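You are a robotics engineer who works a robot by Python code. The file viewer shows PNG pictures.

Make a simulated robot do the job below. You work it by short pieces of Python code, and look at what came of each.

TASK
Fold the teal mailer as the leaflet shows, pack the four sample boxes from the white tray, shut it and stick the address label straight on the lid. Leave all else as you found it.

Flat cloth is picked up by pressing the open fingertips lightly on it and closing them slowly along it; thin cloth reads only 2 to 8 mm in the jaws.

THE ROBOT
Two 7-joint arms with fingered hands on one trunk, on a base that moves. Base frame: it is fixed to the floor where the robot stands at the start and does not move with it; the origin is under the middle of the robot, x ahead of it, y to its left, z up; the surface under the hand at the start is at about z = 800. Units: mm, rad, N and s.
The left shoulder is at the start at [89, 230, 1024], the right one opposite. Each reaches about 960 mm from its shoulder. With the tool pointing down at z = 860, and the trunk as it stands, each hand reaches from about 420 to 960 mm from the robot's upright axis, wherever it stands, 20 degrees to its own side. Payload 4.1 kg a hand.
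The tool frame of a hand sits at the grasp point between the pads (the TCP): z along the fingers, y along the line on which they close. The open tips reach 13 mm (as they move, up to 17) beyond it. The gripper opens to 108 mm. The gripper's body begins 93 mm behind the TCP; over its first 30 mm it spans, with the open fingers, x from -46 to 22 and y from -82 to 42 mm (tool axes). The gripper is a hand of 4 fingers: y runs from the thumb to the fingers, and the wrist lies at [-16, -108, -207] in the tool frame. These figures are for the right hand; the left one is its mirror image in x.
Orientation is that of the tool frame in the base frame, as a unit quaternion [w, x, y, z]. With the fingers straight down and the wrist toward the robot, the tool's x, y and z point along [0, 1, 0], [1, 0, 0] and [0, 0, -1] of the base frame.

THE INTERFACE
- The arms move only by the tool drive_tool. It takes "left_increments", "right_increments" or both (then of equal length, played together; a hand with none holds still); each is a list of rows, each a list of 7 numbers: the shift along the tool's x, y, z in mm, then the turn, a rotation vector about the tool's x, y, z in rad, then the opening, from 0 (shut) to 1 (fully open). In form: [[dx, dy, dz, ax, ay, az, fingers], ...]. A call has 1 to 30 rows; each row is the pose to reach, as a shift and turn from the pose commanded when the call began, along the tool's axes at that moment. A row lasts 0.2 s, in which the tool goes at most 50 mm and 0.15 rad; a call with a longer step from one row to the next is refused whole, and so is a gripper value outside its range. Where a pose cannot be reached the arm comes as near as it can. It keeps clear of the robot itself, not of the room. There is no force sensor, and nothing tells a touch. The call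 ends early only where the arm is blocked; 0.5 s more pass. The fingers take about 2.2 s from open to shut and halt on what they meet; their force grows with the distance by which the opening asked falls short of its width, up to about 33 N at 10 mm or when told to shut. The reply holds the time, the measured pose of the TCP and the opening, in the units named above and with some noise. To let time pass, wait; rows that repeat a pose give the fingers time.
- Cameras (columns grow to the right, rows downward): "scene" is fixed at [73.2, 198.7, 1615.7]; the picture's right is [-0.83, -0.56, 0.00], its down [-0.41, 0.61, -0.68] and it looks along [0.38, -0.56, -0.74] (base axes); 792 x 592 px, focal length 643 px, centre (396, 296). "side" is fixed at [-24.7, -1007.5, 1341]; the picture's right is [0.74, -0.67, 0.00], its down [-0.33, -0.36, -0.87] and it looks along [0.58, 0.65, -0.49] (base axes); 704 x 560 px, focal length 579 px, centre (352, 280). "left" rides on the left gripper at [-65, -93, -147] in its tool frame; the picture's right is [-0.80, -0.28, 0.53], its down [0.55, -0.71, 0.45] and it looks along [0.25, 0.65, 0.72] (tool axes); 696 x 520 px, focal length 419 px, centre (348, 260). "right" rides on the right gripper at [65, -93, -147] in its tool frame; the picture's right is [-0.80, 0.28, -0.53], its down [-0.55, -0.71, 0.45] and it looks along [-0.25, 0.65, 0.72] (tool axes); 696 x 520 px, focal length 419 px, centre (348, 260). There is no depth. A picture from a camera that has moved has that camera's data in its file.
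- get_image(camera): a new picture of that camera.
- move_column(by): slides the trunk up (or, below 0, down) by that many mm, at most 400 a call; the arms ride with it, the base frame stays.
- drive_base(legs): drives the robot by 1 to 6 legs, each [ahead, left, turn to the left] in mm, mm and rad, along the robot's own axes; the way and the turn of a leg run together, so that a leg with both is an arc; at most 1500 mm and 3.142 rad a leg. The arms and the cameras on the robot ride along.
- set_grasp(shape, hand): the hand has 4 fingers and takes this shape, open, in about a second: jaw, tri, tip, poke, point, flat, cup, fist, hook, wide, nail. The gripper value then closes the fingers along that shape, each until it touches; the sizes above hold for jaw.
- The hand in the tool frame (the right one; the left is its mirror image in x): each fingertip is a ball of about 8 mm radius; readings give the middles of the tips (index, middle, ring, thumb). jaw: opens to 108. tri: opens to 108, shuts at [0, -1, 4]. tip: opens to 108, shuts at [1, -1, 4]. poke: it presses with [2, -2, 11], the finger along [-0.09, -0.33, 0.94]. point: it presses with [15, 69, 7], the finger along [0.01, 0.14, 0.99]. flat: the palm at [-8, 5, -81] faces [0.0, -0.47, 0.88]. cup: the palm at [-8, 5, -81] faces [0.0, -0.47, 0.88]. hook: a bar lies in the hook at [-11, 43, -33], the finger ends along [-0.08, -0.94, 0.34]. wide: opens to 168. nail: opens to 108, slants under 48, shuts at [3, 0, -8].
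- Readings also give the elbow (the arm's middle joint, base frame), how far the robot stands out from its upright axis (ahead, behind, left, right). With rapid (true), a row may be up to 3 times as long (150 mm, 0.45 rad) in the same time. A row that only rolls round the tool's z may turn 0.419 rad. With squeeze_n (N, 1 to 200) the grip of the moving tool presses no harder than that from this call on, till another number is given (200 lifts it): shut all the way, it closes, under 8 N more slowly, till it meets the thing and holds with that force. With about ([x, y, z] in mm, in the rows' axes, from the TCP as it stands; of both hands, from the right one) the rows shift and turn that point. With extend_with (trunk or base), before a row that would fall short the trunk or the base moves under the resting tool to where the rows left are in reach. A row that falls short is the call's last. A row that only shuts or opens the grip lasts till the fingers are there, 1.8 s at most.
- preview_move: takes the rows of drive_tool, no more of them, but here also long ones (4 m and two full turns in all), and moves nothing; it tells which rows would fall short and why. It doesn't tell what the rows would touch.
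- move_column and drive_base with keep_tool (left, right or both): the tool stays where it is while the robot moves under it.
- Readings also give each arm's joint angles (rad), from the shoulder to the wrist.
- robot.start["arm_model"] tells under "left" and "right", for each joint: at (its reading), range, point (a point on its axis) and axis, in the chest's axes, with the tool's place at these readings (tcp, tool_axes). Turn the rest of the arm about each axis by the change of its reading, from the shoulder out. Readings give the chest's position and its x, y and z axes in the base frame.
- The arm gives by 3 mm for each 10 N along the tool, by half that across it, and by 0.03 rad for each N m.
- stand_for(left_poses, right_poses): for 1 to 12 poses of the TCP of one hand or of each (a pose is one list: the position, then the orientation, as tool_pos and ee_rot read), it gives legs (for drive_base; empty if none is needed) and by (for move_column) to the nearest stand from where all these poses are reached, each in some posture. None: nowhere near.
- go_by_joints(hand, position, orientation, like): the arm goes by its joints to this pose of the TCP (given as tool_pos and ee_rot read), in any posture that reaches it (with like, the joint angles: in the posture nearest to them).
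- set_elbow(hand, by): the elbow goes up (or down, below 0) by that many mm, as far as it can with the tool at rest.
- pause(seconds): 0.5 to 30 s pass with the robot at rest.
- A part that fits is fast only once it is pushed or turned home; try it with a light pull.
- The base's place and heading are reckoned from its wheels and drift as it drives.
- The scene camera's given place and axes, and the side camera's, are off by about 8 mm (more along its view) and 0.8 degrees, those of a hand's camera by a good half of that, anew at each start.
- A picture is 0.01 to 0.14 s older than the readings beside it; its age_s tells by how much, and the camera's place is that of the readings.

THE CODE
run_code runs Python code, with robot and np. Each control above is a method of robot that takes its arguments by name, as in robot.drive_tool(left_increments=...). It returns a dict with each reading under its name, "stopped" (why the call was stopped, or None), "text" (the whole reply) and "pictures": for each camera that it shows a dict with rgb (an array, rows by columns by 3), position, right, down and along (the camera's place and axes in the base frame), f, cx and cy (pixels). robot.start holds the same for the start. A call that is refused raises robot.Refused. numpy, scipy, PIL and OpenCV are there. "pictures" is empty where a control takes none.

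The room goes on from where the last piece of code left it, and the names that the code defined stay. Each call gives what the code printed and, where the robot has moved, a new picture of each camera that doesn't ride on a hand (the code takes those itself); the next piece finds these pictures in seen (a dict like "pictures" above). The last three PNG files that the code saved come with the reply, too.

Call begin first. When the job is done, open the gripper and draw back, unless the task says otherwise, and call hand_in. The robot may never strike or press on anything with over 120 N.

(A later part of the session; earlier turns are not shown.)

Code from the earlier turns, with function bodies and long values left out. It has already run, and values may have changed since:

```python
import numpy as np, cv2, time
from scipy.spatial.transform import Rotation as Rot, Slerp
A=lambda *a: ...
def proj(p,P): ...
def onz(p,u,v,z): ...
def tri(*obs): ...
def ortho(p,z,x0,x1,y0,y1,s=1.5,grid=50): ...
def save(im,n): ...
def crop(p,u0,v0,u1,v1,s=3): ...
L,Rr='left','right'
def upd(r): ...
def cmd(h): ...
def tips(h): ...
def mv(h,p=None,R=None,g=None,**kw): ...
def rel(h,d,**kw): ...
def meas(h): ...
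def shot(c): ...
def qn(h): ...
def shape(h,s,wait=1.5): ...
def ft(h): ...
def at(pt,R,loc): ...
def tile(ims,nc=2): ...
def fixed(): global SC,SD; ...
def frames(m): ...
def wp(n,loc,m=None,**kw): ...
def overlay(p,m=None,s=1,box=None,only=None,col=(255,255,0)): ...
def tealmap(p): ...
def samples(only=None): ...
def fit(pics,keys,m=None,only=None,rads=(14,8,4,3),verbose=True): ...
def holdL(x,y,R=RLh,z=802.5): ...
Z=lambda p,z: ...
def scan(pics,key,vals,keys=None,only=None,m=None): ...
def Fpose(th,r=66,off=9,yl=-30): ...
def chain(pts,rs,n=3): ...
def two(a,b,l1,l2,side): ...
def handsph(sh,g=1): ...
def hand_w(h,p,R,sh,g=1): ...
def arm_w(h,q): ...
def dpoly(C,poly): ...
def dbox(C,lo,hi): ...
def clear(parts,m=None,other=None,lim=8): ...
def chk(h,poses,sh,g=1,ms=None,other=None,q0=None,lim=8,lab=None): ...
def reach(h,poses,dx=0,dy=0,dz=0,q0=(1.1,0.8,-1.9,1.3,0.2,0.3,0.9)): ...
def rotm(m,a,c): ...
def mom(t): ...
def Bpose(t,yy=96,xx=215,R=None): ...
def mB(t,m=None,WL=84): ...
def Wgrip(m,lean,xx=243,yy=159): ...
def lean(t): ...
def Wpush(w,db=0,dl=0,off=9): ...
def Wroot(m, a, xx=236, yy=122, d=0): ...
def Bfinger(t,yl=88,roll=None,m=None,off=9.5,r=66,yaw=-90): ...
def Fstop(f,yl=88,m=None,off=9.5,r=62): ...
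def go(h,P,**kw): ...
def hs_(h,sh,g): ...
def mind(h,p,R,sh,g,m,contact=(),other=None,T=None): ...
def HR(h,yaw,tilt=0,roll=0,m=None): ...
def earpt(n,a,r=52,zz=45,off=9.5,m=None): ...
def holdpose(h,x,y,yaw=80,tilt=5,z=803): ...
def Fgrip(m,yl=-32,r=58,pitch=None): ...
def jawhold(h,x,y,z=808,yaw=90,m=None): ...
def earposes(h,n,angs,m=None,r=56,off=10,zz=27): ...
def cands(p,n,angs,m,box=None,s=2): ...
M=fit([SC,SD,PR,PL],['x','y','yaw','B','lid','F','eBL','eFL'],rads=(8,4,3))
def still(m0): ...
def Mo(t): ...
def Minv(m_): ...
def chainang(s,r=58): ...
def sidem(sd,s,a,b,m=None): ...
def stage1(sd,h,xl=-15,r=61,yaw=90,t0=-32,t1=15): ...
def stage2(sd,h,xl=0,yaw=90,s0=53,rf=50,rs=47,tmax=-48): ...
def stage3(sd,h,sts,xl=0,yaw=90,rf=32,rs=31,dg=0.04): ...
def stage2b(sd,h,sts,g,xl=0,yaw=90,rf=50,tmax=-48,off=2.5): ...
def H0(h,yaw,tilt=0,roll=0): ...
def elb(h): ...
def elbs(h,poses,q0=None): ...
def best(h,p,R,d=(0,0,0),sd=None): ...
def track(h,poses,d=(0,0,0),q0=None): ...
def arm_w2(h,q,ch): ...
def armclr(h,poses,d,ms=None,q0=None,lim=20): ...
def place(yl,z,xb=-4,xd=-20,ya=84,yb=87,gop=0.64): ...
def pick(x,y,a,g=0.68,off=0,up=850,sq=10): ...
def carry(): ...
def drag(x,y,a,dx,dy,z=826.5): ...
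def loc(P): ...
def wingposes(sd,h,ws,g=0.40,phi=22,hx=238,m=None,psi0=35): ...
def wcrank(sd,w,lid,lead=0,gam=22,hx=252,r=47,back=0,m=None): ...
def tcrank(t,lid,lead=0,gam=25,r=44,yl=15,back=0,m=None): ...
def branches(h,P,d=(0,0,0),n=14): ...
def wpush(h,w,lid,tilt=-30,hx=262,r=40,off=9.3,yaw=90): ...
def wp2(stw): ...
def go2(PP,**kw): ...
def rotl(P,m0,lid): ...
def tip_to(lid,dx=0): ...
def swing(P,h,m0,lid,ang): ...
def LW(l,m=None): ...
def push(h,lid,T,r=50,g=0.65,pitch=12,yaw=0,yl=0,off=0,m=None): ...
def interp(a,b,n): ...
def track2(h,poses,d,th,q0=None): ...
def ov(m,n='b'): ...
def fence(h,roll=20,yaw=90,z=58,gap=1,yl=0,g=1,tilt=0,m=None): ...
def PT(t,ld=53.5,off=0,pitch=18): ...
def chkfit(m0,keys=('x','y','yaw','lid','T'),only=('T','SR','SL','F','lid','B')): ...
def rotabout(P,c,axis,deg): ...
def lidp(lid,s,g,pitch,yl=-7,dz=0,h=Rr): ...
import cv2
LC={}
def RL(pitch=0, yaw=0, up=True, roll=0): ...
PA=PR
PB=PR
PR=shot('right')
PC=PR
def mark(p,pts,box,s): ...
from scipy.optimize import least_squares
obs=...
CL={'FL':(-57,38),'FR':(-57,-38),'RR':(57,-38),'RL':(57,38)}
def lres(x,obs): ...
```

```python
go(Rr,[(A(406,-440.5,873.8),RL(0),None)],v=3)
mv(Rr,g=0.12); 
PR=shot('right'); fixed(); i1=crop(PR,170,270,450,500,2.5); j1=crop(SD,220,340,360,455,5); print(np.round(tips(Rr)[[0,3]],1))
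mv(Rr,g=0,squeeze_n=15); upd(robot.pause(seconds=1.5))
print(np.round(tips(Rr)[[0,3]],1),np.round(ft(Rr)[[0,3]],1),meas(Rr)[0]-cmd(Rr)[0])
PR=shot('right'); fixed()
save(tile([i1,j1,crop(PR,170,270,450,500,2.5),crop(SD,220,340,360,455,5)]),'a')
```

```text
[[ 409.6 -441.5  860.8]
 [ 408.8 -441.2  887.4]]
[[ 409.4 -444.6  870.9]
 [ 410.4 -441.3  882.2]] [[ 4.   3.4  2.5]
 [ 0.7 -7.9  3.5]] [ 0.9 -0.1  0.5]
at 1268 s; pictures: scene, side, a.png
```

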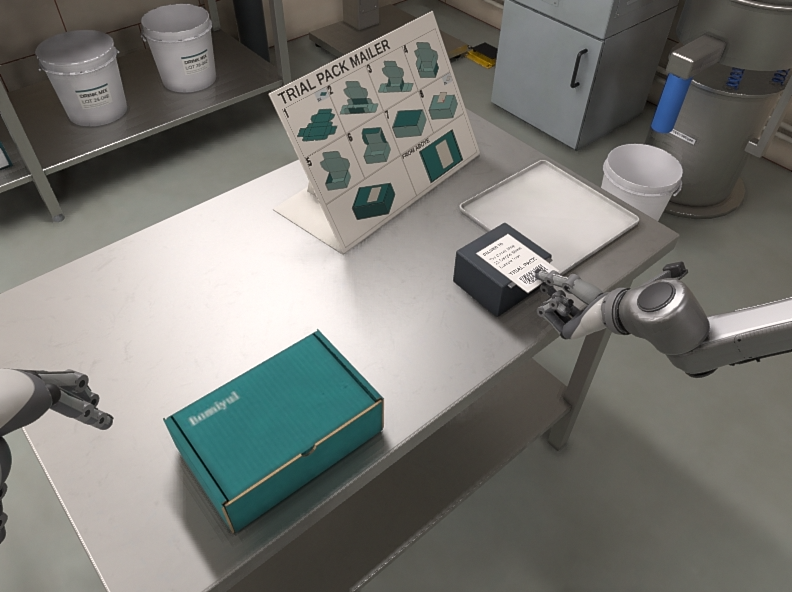

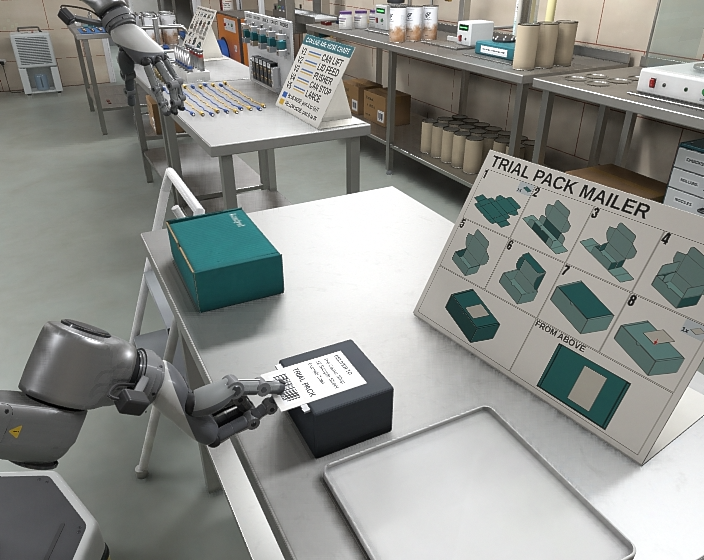

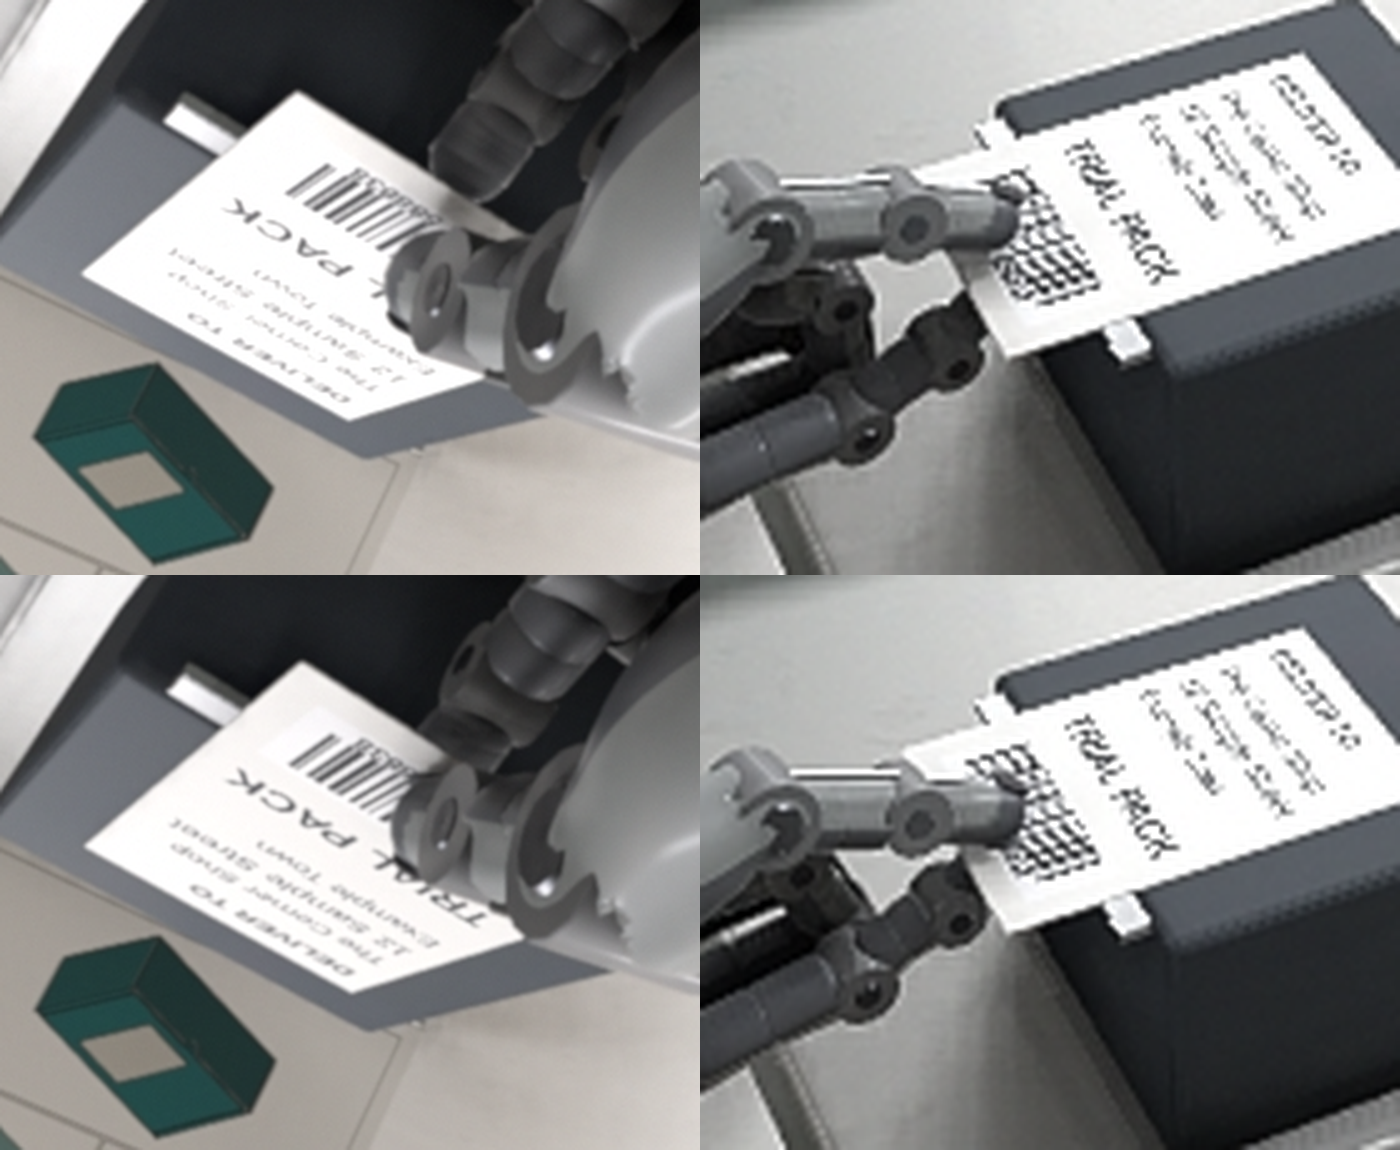

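```python
def look(n='a',bs=(220,320,380,450),bh=(130,250,450,510)):
    global PR
    PR=shot('right'); fixed()
    print(np.round(tips(Rr)[[0,3]],1).tolist(),np.round(ft(Rr)[[0,3]],1).tolist(),np.round(meas(Rr)[0]-cmd(Rr)[0],1))
    save(tile([crop(PR,*bh,2.5),crop(SD,*bs,5)]),n)
rel(Rr,(0,0,8),v=1.5)
look()
```

```text
[[407.6, -446.0, 877.8], [408.5, -443.0, 888.5]] [[4.0, 3.4, 2.5], [1.0, -7.3, 3.4]] [-0.9 -1.5 -0.6]
at 1270 s; pictures: scene, side, a.png
```

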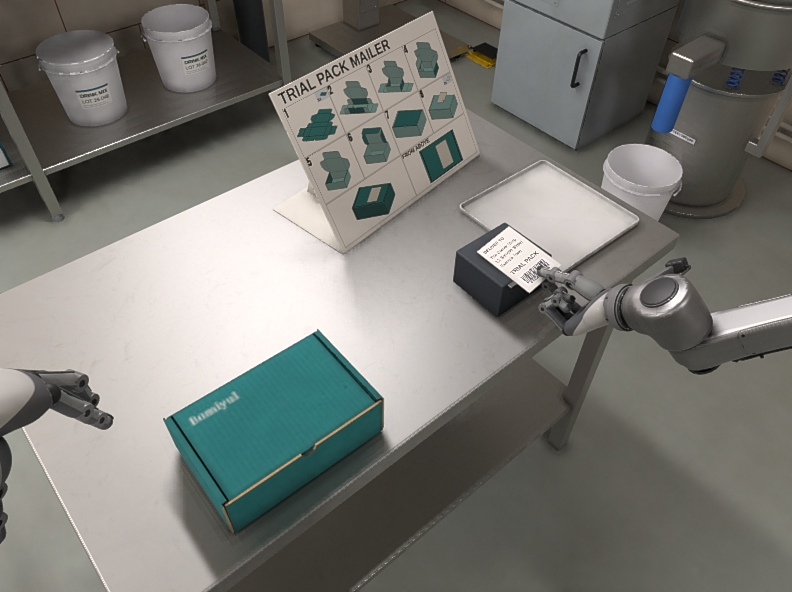

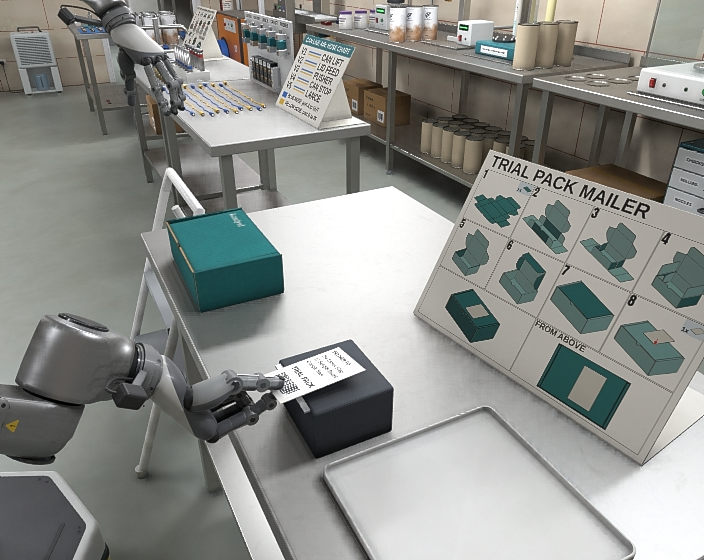

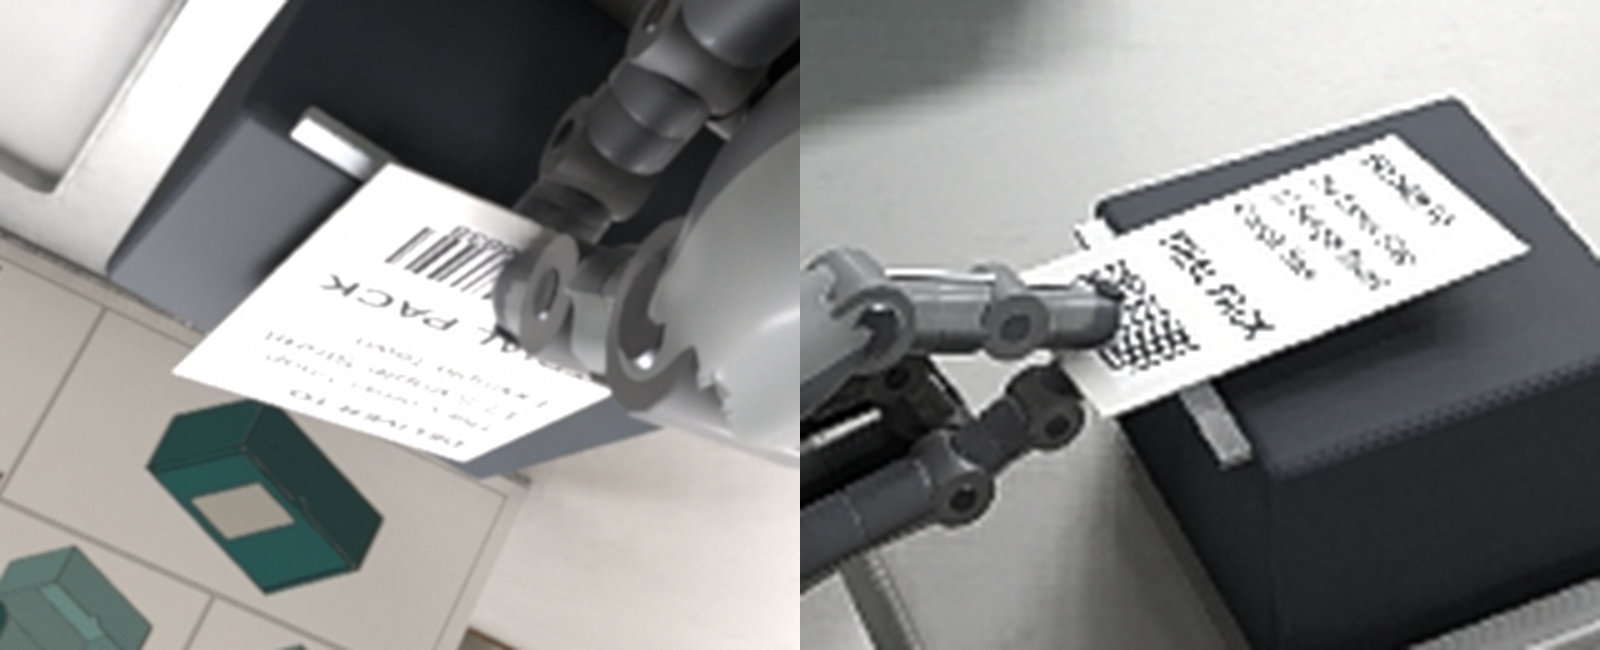

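```python
rel(Rr,(-5,0,25),v=5); rel(Rr,(-10,20,45),v=10)
upd(robot.pause(seconds=1))
PR=shot('right'); fixed()
print(np.round(ft(Rr)[[0,3]],1).tolist())
c=meas(Rr)[0]+A(45,0,0)
def boxat(p,c,w,h_): 
    u,v=proj(p,c)[:2]; return (int(u-w/2),int(v-h_/2),int(u-w/2)+w,int(v-h_/2)+h_)
b1=boxat(SD,c,140,110); b2=boxat(SC,c,140,110); print(b1,b2)
save(crop(PR,150,260,450,480,4),'a'); save(tile([crop(SD,*b1,6),crop(SC,*b2,6)]),'b')
```

```text
[[4.0, 3.4, 2.5], [1.1, -5.9, 2.1]]
(215, 268, 355, 378) (458, 184, 598, 294)
at 1274 s; pictures: scene, side, a.png, b.png
```

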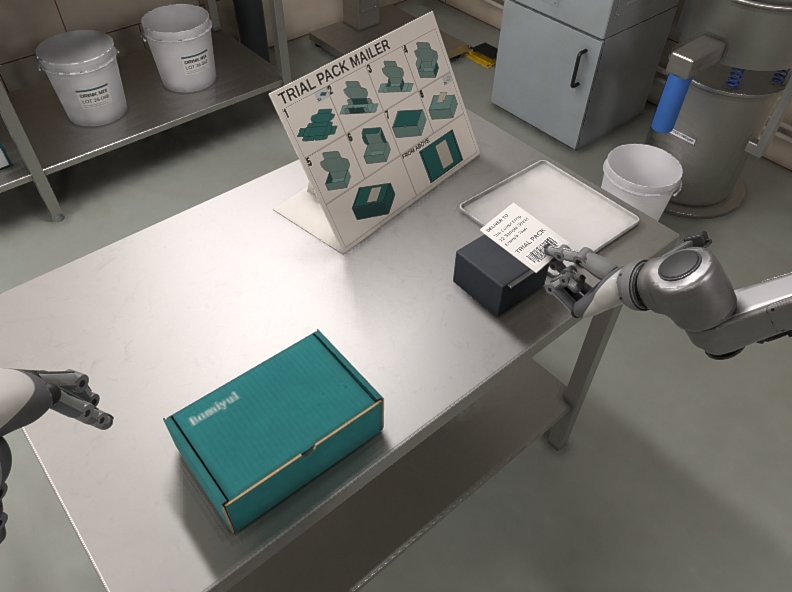

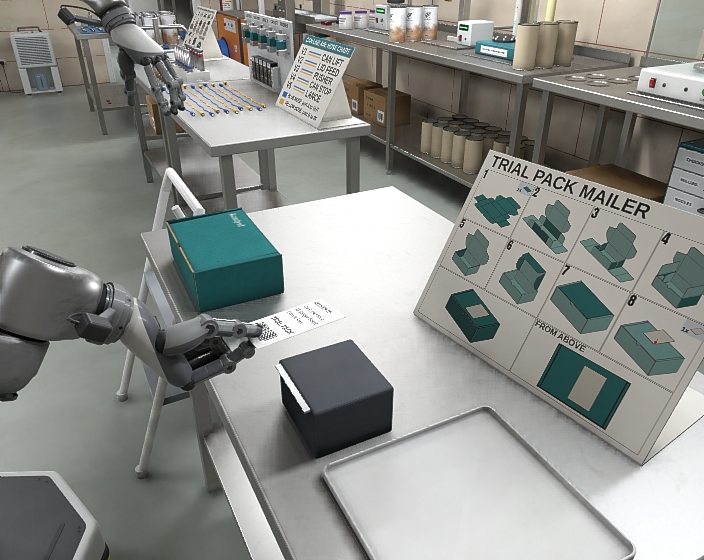

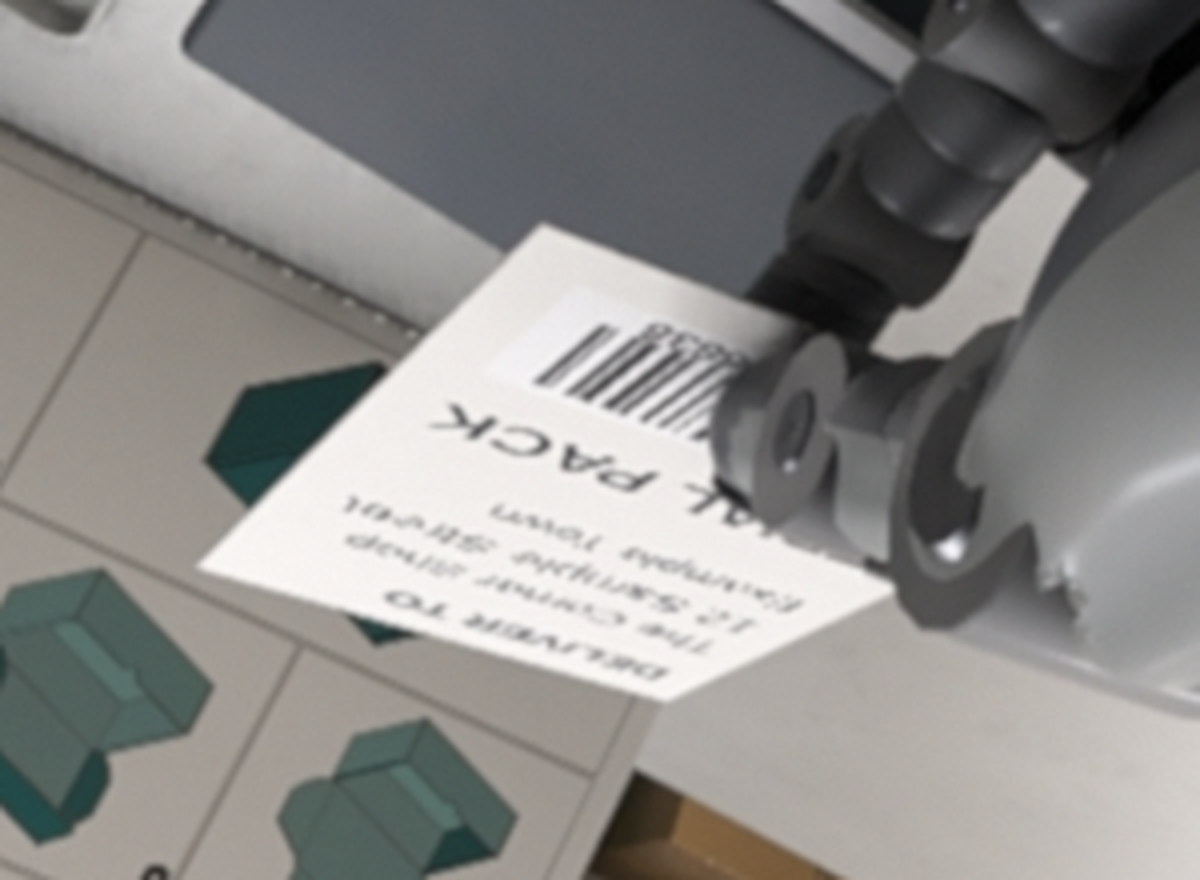

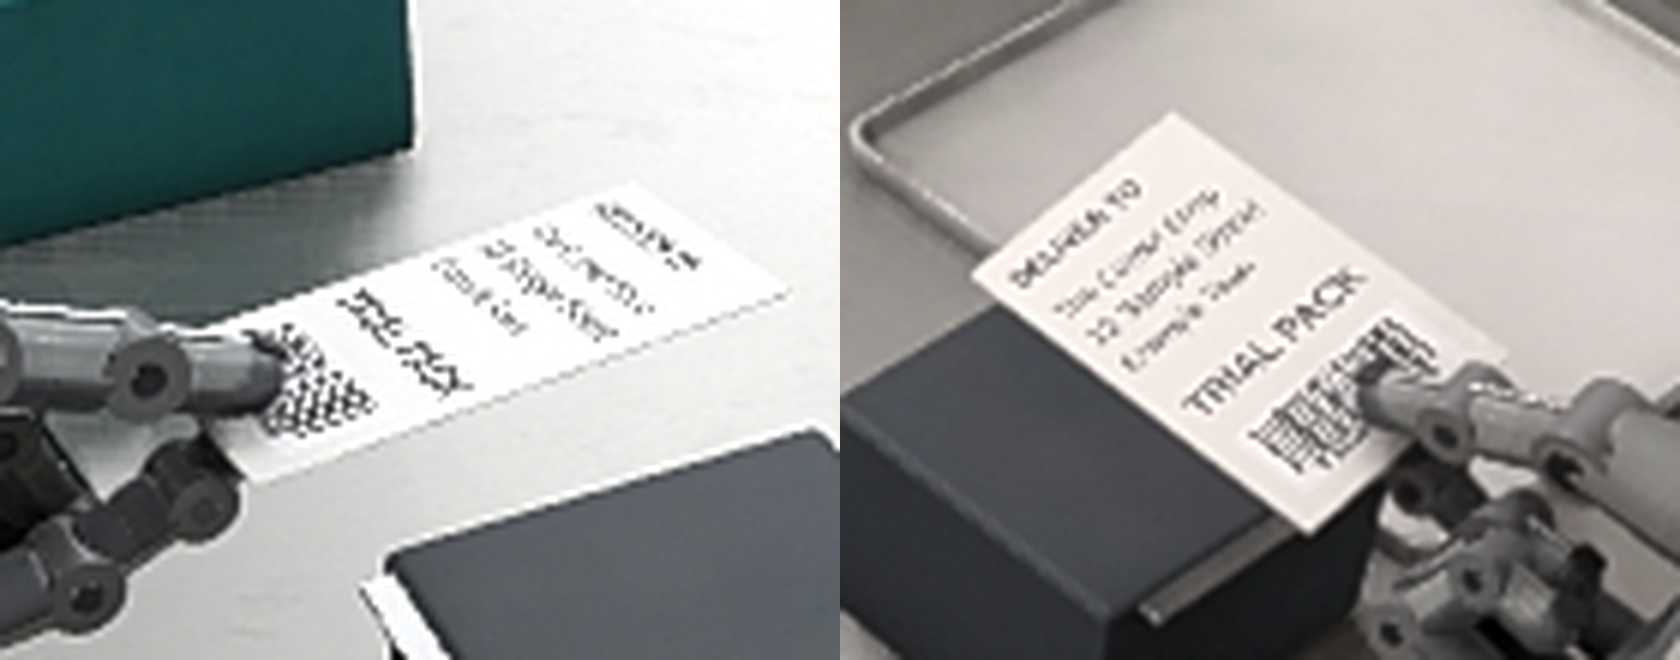

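```python
def lfit(obs,x0):
    def res(x):
        o=[];Rm=Rot.from_euler('ZYX',x[3:],degrees=True).as_matrix()
        for p,d in obs:
            for n,uv in d.items(): o+=list(A(proj(p,x[:3]+Rm@A(*CL[n],0))[:2])+.5-A(uv))
        return o
    r_=least_squares(res,x0); print('label',np.round(r_.x,1),'res',np.round(np.abs(r_.fun).max(),1)); return r_.x
oF=[(SD,{'FR':(257.2,349.2),'RR':(347.2,316.3),'RL':(320.3,297.7)}),(SC,{'RL':(479.8,229.3),'RR':(513.5,202.5),'FR':(569.7,243.2),'FL':(536,273)})]
oH=[(PR,{'FR':(285.75,315.5),'RR':(199.25,401.75),'RL':(317,435.5)})]
xF=lfit(oF,[440,-420,960,0,0,-12]); xH=lfit(oH,xF)
p_,R_=meas(Rr)[:2]; print(np.round(p_,1),np.round(tips(Rr)[[0,3]],1))
for x in (xF,xH):
    Rm=Rot.from_euler('ZYX',x[3:],degrees=True).as_matrix()
    print(np.round((tips(Rr)[[0,3]]-x[:3])@Rm,1).tolist())
save(tile([ortho(SC,879,370,570,-130,170,3,20),ortho(SD,879,370,570,-130,170,3,20)]),'a')
```

```text
label [ 443.  -419.8  952.8    1.7   -4.   -10. ] res 1.0
label [ 439.8 -420.4  955.3    1.4   -4.1  -11.1] res 0.0
[ 390.4 -420.9  951.4] [[ 392.9 -425.   948. ]
 [ 392.5 -422.1  957.3]]
[[-50.4, -3.4, -1.9], [-50.1, -2.1, 7.8]]
[[-47.4, -2.6, -4.5], [-47.0, -1.5, 5.2]]
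at 1274 s; pictures: a.png
```

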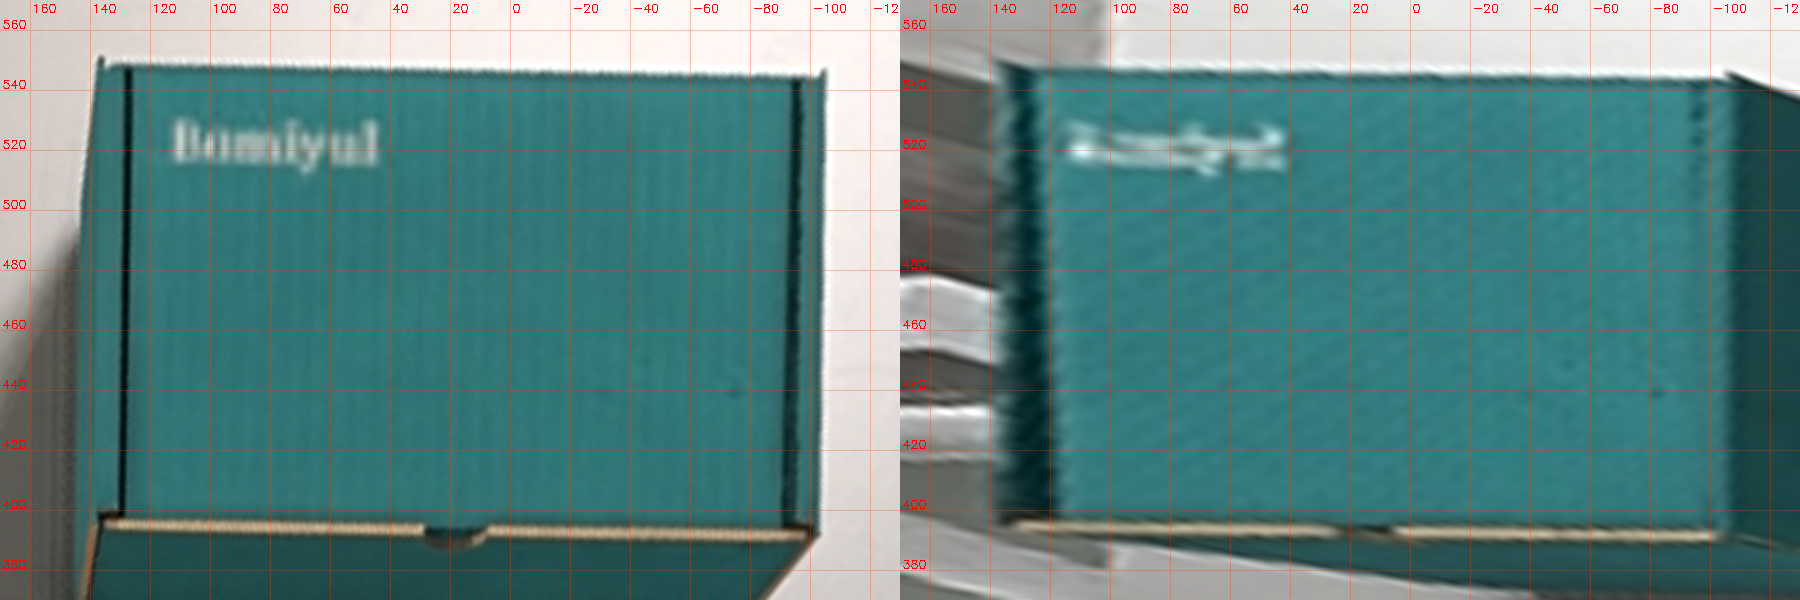

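```python
M.update(x=470,y=17.3,yaw=-1.0,B=91,lid=90,T=89,F=89)
def intool(x):
    p_,R_=meas(Rr)[:2]; Rm=Rot.from_euler('ZYX',x[3:],degrees=True).as_matrix()
    return R_.T@(x[:3]-p_),R_.T@Rm
LT=intool(xH)
EDGE=LW((57,-19.5,80))   # far edge target, fixed-camera frame
OFF=A(-3,0,0)
def lpose(th,hov,yaw=-1.0,roll=0,d=(0,0,0)):
    Rm=Rot.from_euler('ZYX',[yaw,th,roll],degrees=True).as_matrix()
    c=EDGE+OFF+A(d)+A(0,0,hov)-Rm@A(57,0,0)
    R=Rm@LT[1].T
    return (c-R@LT[0],R,None)
print(EDGE,np.round(lpose(20,0)[0],1))
path=interp(cmd(Rr)[:2],lpose(8,70),6)+[lpose(20,30),lpose(20,0)]
print(track(Rr,path))
for th in (14,17,20): print(th,chk(Rr,[lpose(th,0)],'tip',0,lim=15))
print(armclr(Rr,path,(0,0,0)))
for yw in (60,80):
    R=HR(L,yw,0,0); Pk=(at(EDGE+A(-7,0,3),R,(-2,-2,11)),R,None)
    print(yw,np.round(Pk[0]),track(L,interp(cmd(L)[:2],(Pk[0]+A(0,0,60),R),4)+[Pk]))
```

```text
[526.7  -3.2 880. ] [423.5  -0.7 916.3]
(['0.53', '0.46', '0.43', '0.44', '0.49', '0.58', '0.62', '0.60'], array([ 1.4,  0.2, -1.7,  1.8,  0.7, -1.1, -1.2]))
0 ik0 mg0.59 i/F:6 i/lid:9 i/T:10 m/F:10 r/F:11 m/lid:15 m/T:15
14 [ 1.4  0.2 -1.8  1.8  0.5 -1.1 -1.1]
0 ik0 mg0.60 i/F:13
17 [ 1.4  0.2 -1.8  1.8  0.6 -1.1 -1.2]
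0 ik0 mg0.60 
20 [ 1.5  0.2 -1.8  1.8  0.7 -1.1 -1.2]
(['0.53 ', '0.46 ', '0.43 ', '0.44 ', '0.49 ', '0.58 ', '0.62 ', '0.60 '], array([ 1.4,  0.2, -1.7,  1.8,  0.7, -1.1, -1.2]))
60 [522.  -4. 894.] (['0.27', '0.05', '0.07', '0.05', '0.07'], array([ 1.6,  1.1, -2.2,  1.6, -1.1,  0.1,  2.9]))
80 [522.  -5. 894.] (['0.46', '0.41', '0.45', '0.56', '0.64'], array([ 1.1,  1.1, -1.5,  1.4, -1.1,  0.5,  2.4]))
at 1274 s; pictures: none, as the robot has not moved
```

```python
rel(Rr,(0,10,5),v=8,squeeze_n=7); print(np.round(ft(Rr)[[0,3]],1).tolist())
go(Rr,[lpose(6,80)],v=20); print(np.round(ft(Rr)[[0,3]],1).tolist())
go(Rr,[lpose(17,25)],v=10)
PR=shot('right'); fixed()
print(np.round(ft(Rr)[[0,3]],1).tolist())
c=A(470,-2,910)
b1=boxat(SD,c,140,110); b2=boxat(SC,c,168,132); print(b1,b2)
save(crop(PR,150,260,450,480,4),'a'); save(tile([crop(SD,*b1,6),crop(SC,*b2,5)]),'b')
```

```text
[[1.8, 5.2, 3.8], [1.1, -5.9, 2.1]]
[[2.6, 5.1, 4.1], [0.9, -7.3, 3.4]]
[[2.6, 5.1, 4.1], [0.9, -7.3, 3.4]]
(151, 169, 291, 279) (200, 321, 368, 453)
at 1282 s; pictures: scene, side, a.png, b.png
```

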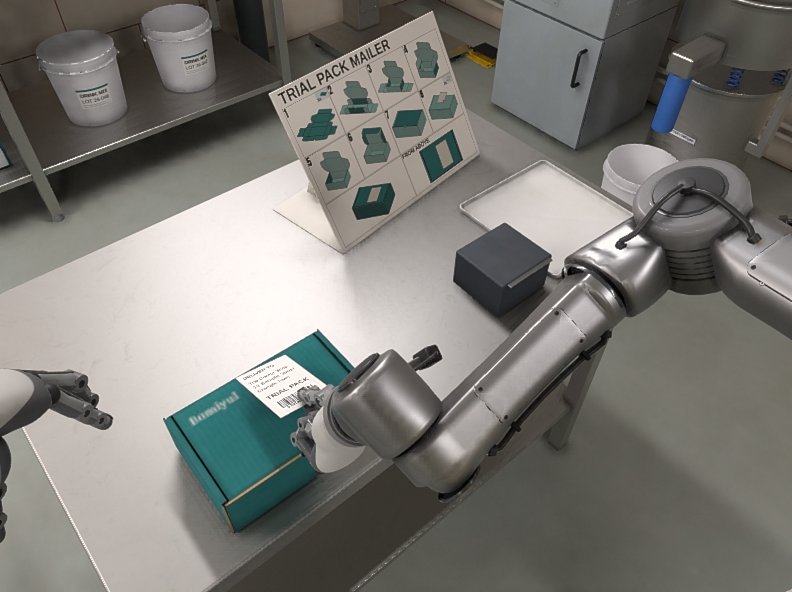

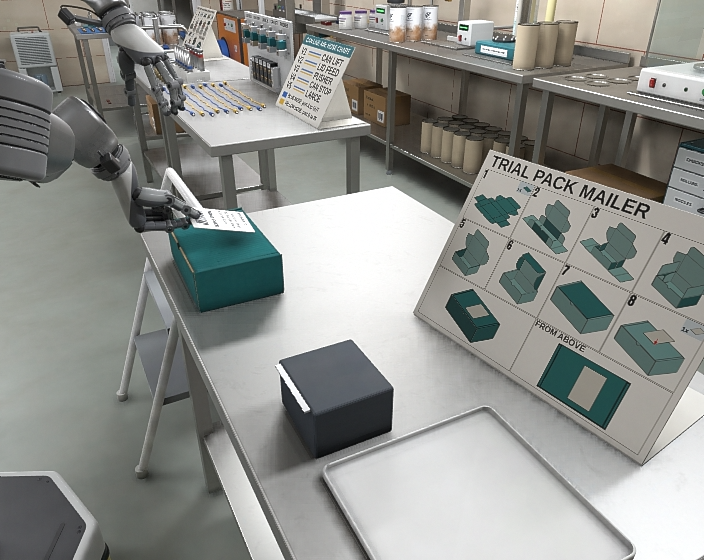

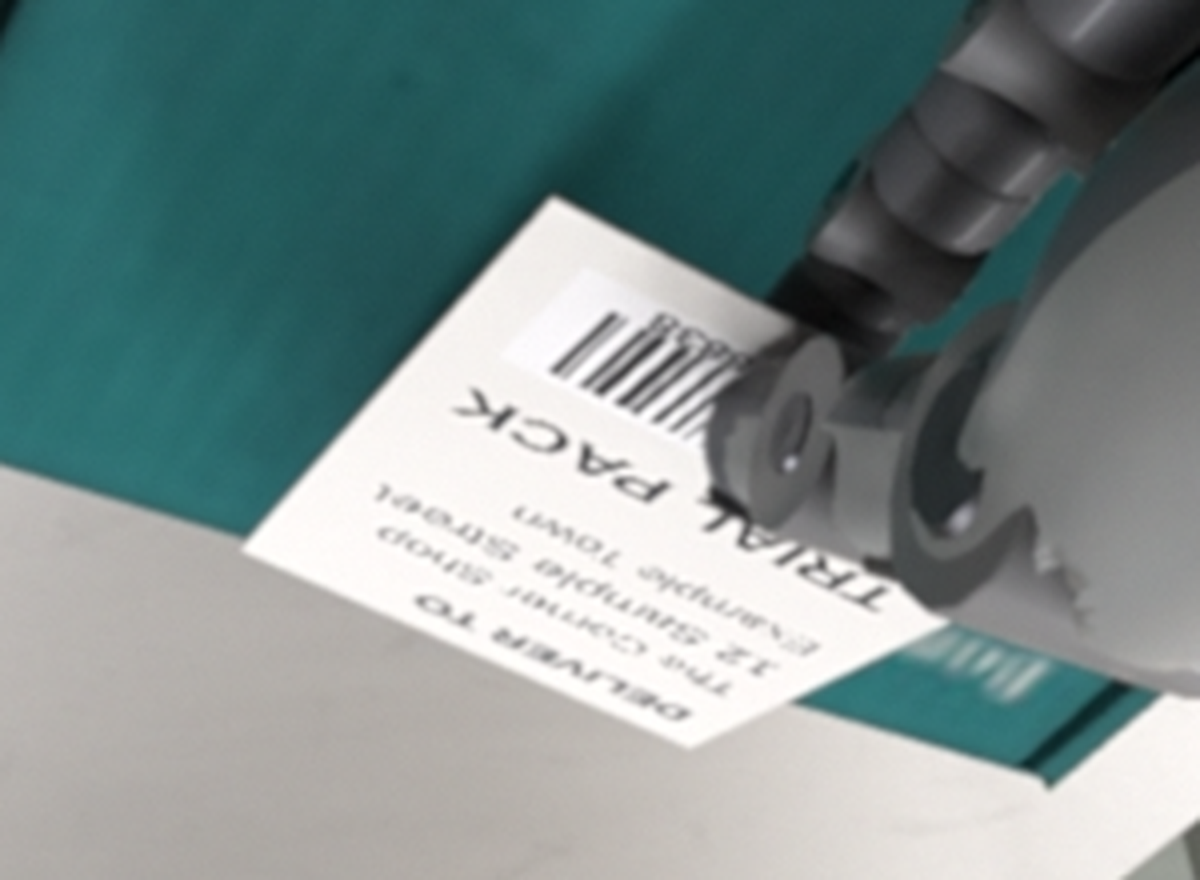

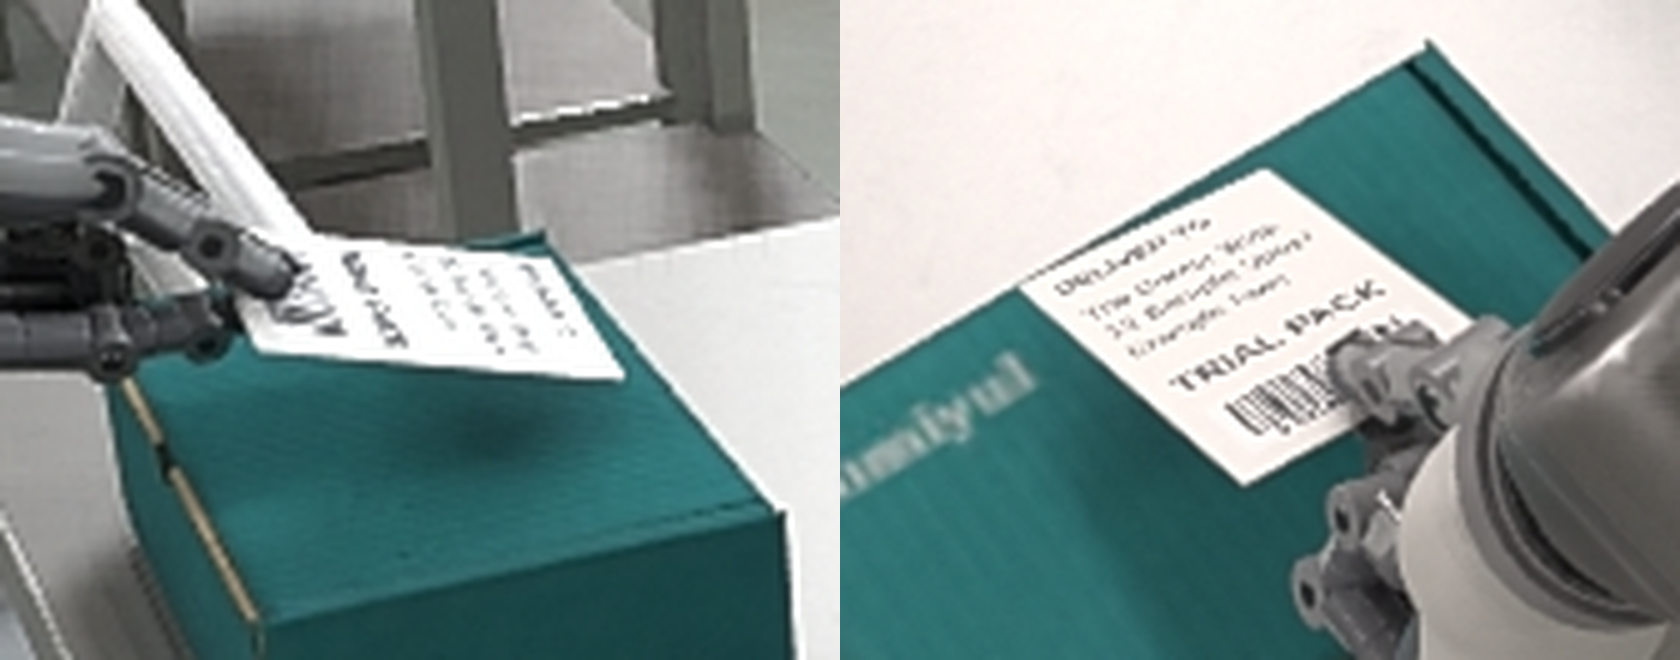

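```python
oF=[(SD,{'FR':(193.2,227.3),'RR':(255,232.3),'RL':(242.3,212)}),(SC,{'RL':(235.2,378.8),'RR':(284.6,354.2),'FL':(280.4,418.6)})]
oH=[(PR,{'FR':(288.25,308.5),'RR':(210,397),'RL':(323,447.5)})]
xF=lfit(oF,[470,-2,920,0,17,0]); xH=lfit(oH,xF); xA=lfit(oF+oH,xF)
def lcorners(x):
    Rm=Rot.from_euler('ZYX',x[3:],degrees=True).as_matrix()
    return {n:x[:3]+Rm@A(*CL[n],0) for n in CL}
for x in (xF,xH): print({n:np.round(v,1).tolist() for n,v in lcorners(x).items()})
save(overlay(PR,M,2,only=['lid','NL','NR']),'a')
```

```text
label [468.7   0.7 922.    1.9  16.9   9.2] res 1.1
label [466.8   0.3 924.    1.2  17.2   8.8] res 0.0
label [468.6   1.  922.3   1.4  16.8   9. ] res 1.0
{'FL': [414.7, 36.4, 944.3], 'FR': [413.7, -38.7, 932.7], 'RR': [522.8, -35.0, 899.6], 'RL': [523.7, 40.1, 911.2]}
{'FL': [413.3, 36.7, 946.4], 'FR': [411.5, -38.5, 935.3], 'RR': [520.4, -36.1, 901.6], 'RL': [522.2, 39.0, 912.8]}
at 1282 s; pictures: a.png
```

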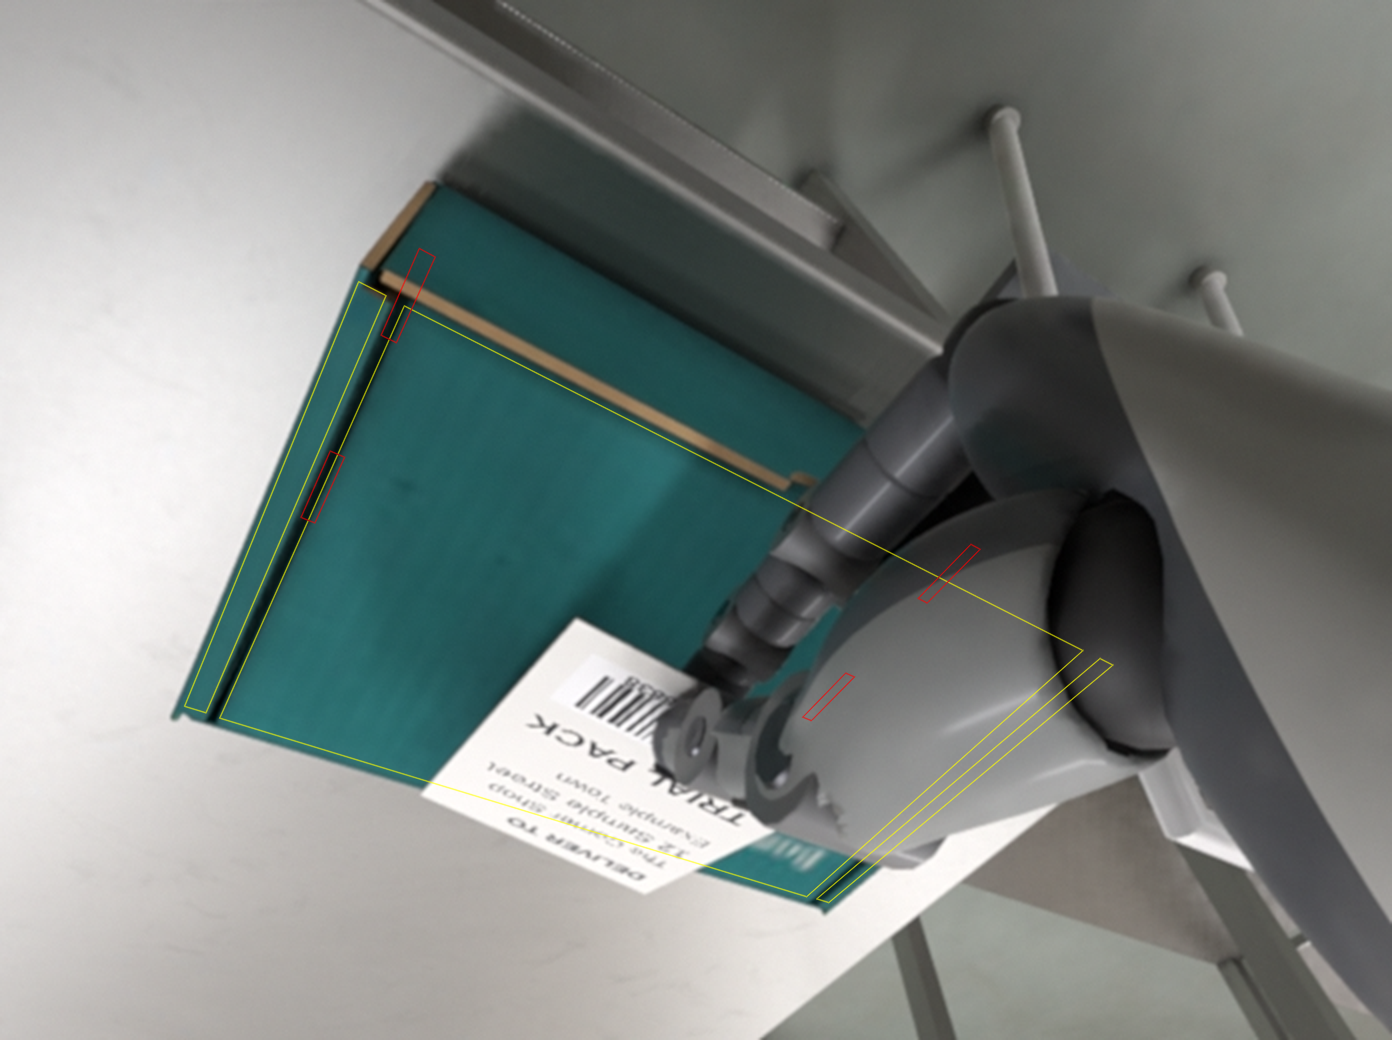

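```python
LT=intool(xA); OFF=A(0,0,0)
for th in (17,19): print(th,chk(Rr,[lpose(th,0)],'tip',0,lim=15))
go(Rr,[lpose(18,18),lpose(18,10)],v=4,w=0.04)
def lshot():
    global PR
    PR=shot('right'); fixed()
    print(np.round(ft(Rr)[[0,3]],1).tolist(),np.round(meas(Rr)[0]-cmd(Rr)[0],1))
    save(crop(PR,150,260,450,480,4),'a'); save(tile([crop(SD,*b1,6),crop(SC,*b2,5)]),'b')
lshot()
```

```text
0 ik0 mg0.54 r/F:12 m/F:13 i/F:13
17 [ 1.4  0.1 -1.8  1.8  0.7 -1.2 -1.2]
0 ik0 mg0.54 
19 [ 1.5  0.1 -1.8  1.8  0.7 -1.2 -1.3]
[[2.6, 5.1, 4.1], [0.9, -7.3, 3.4]] [ 1.3 -0.   0.1]
at 1283 s; pictures: scene, side, a.png, b.png
```

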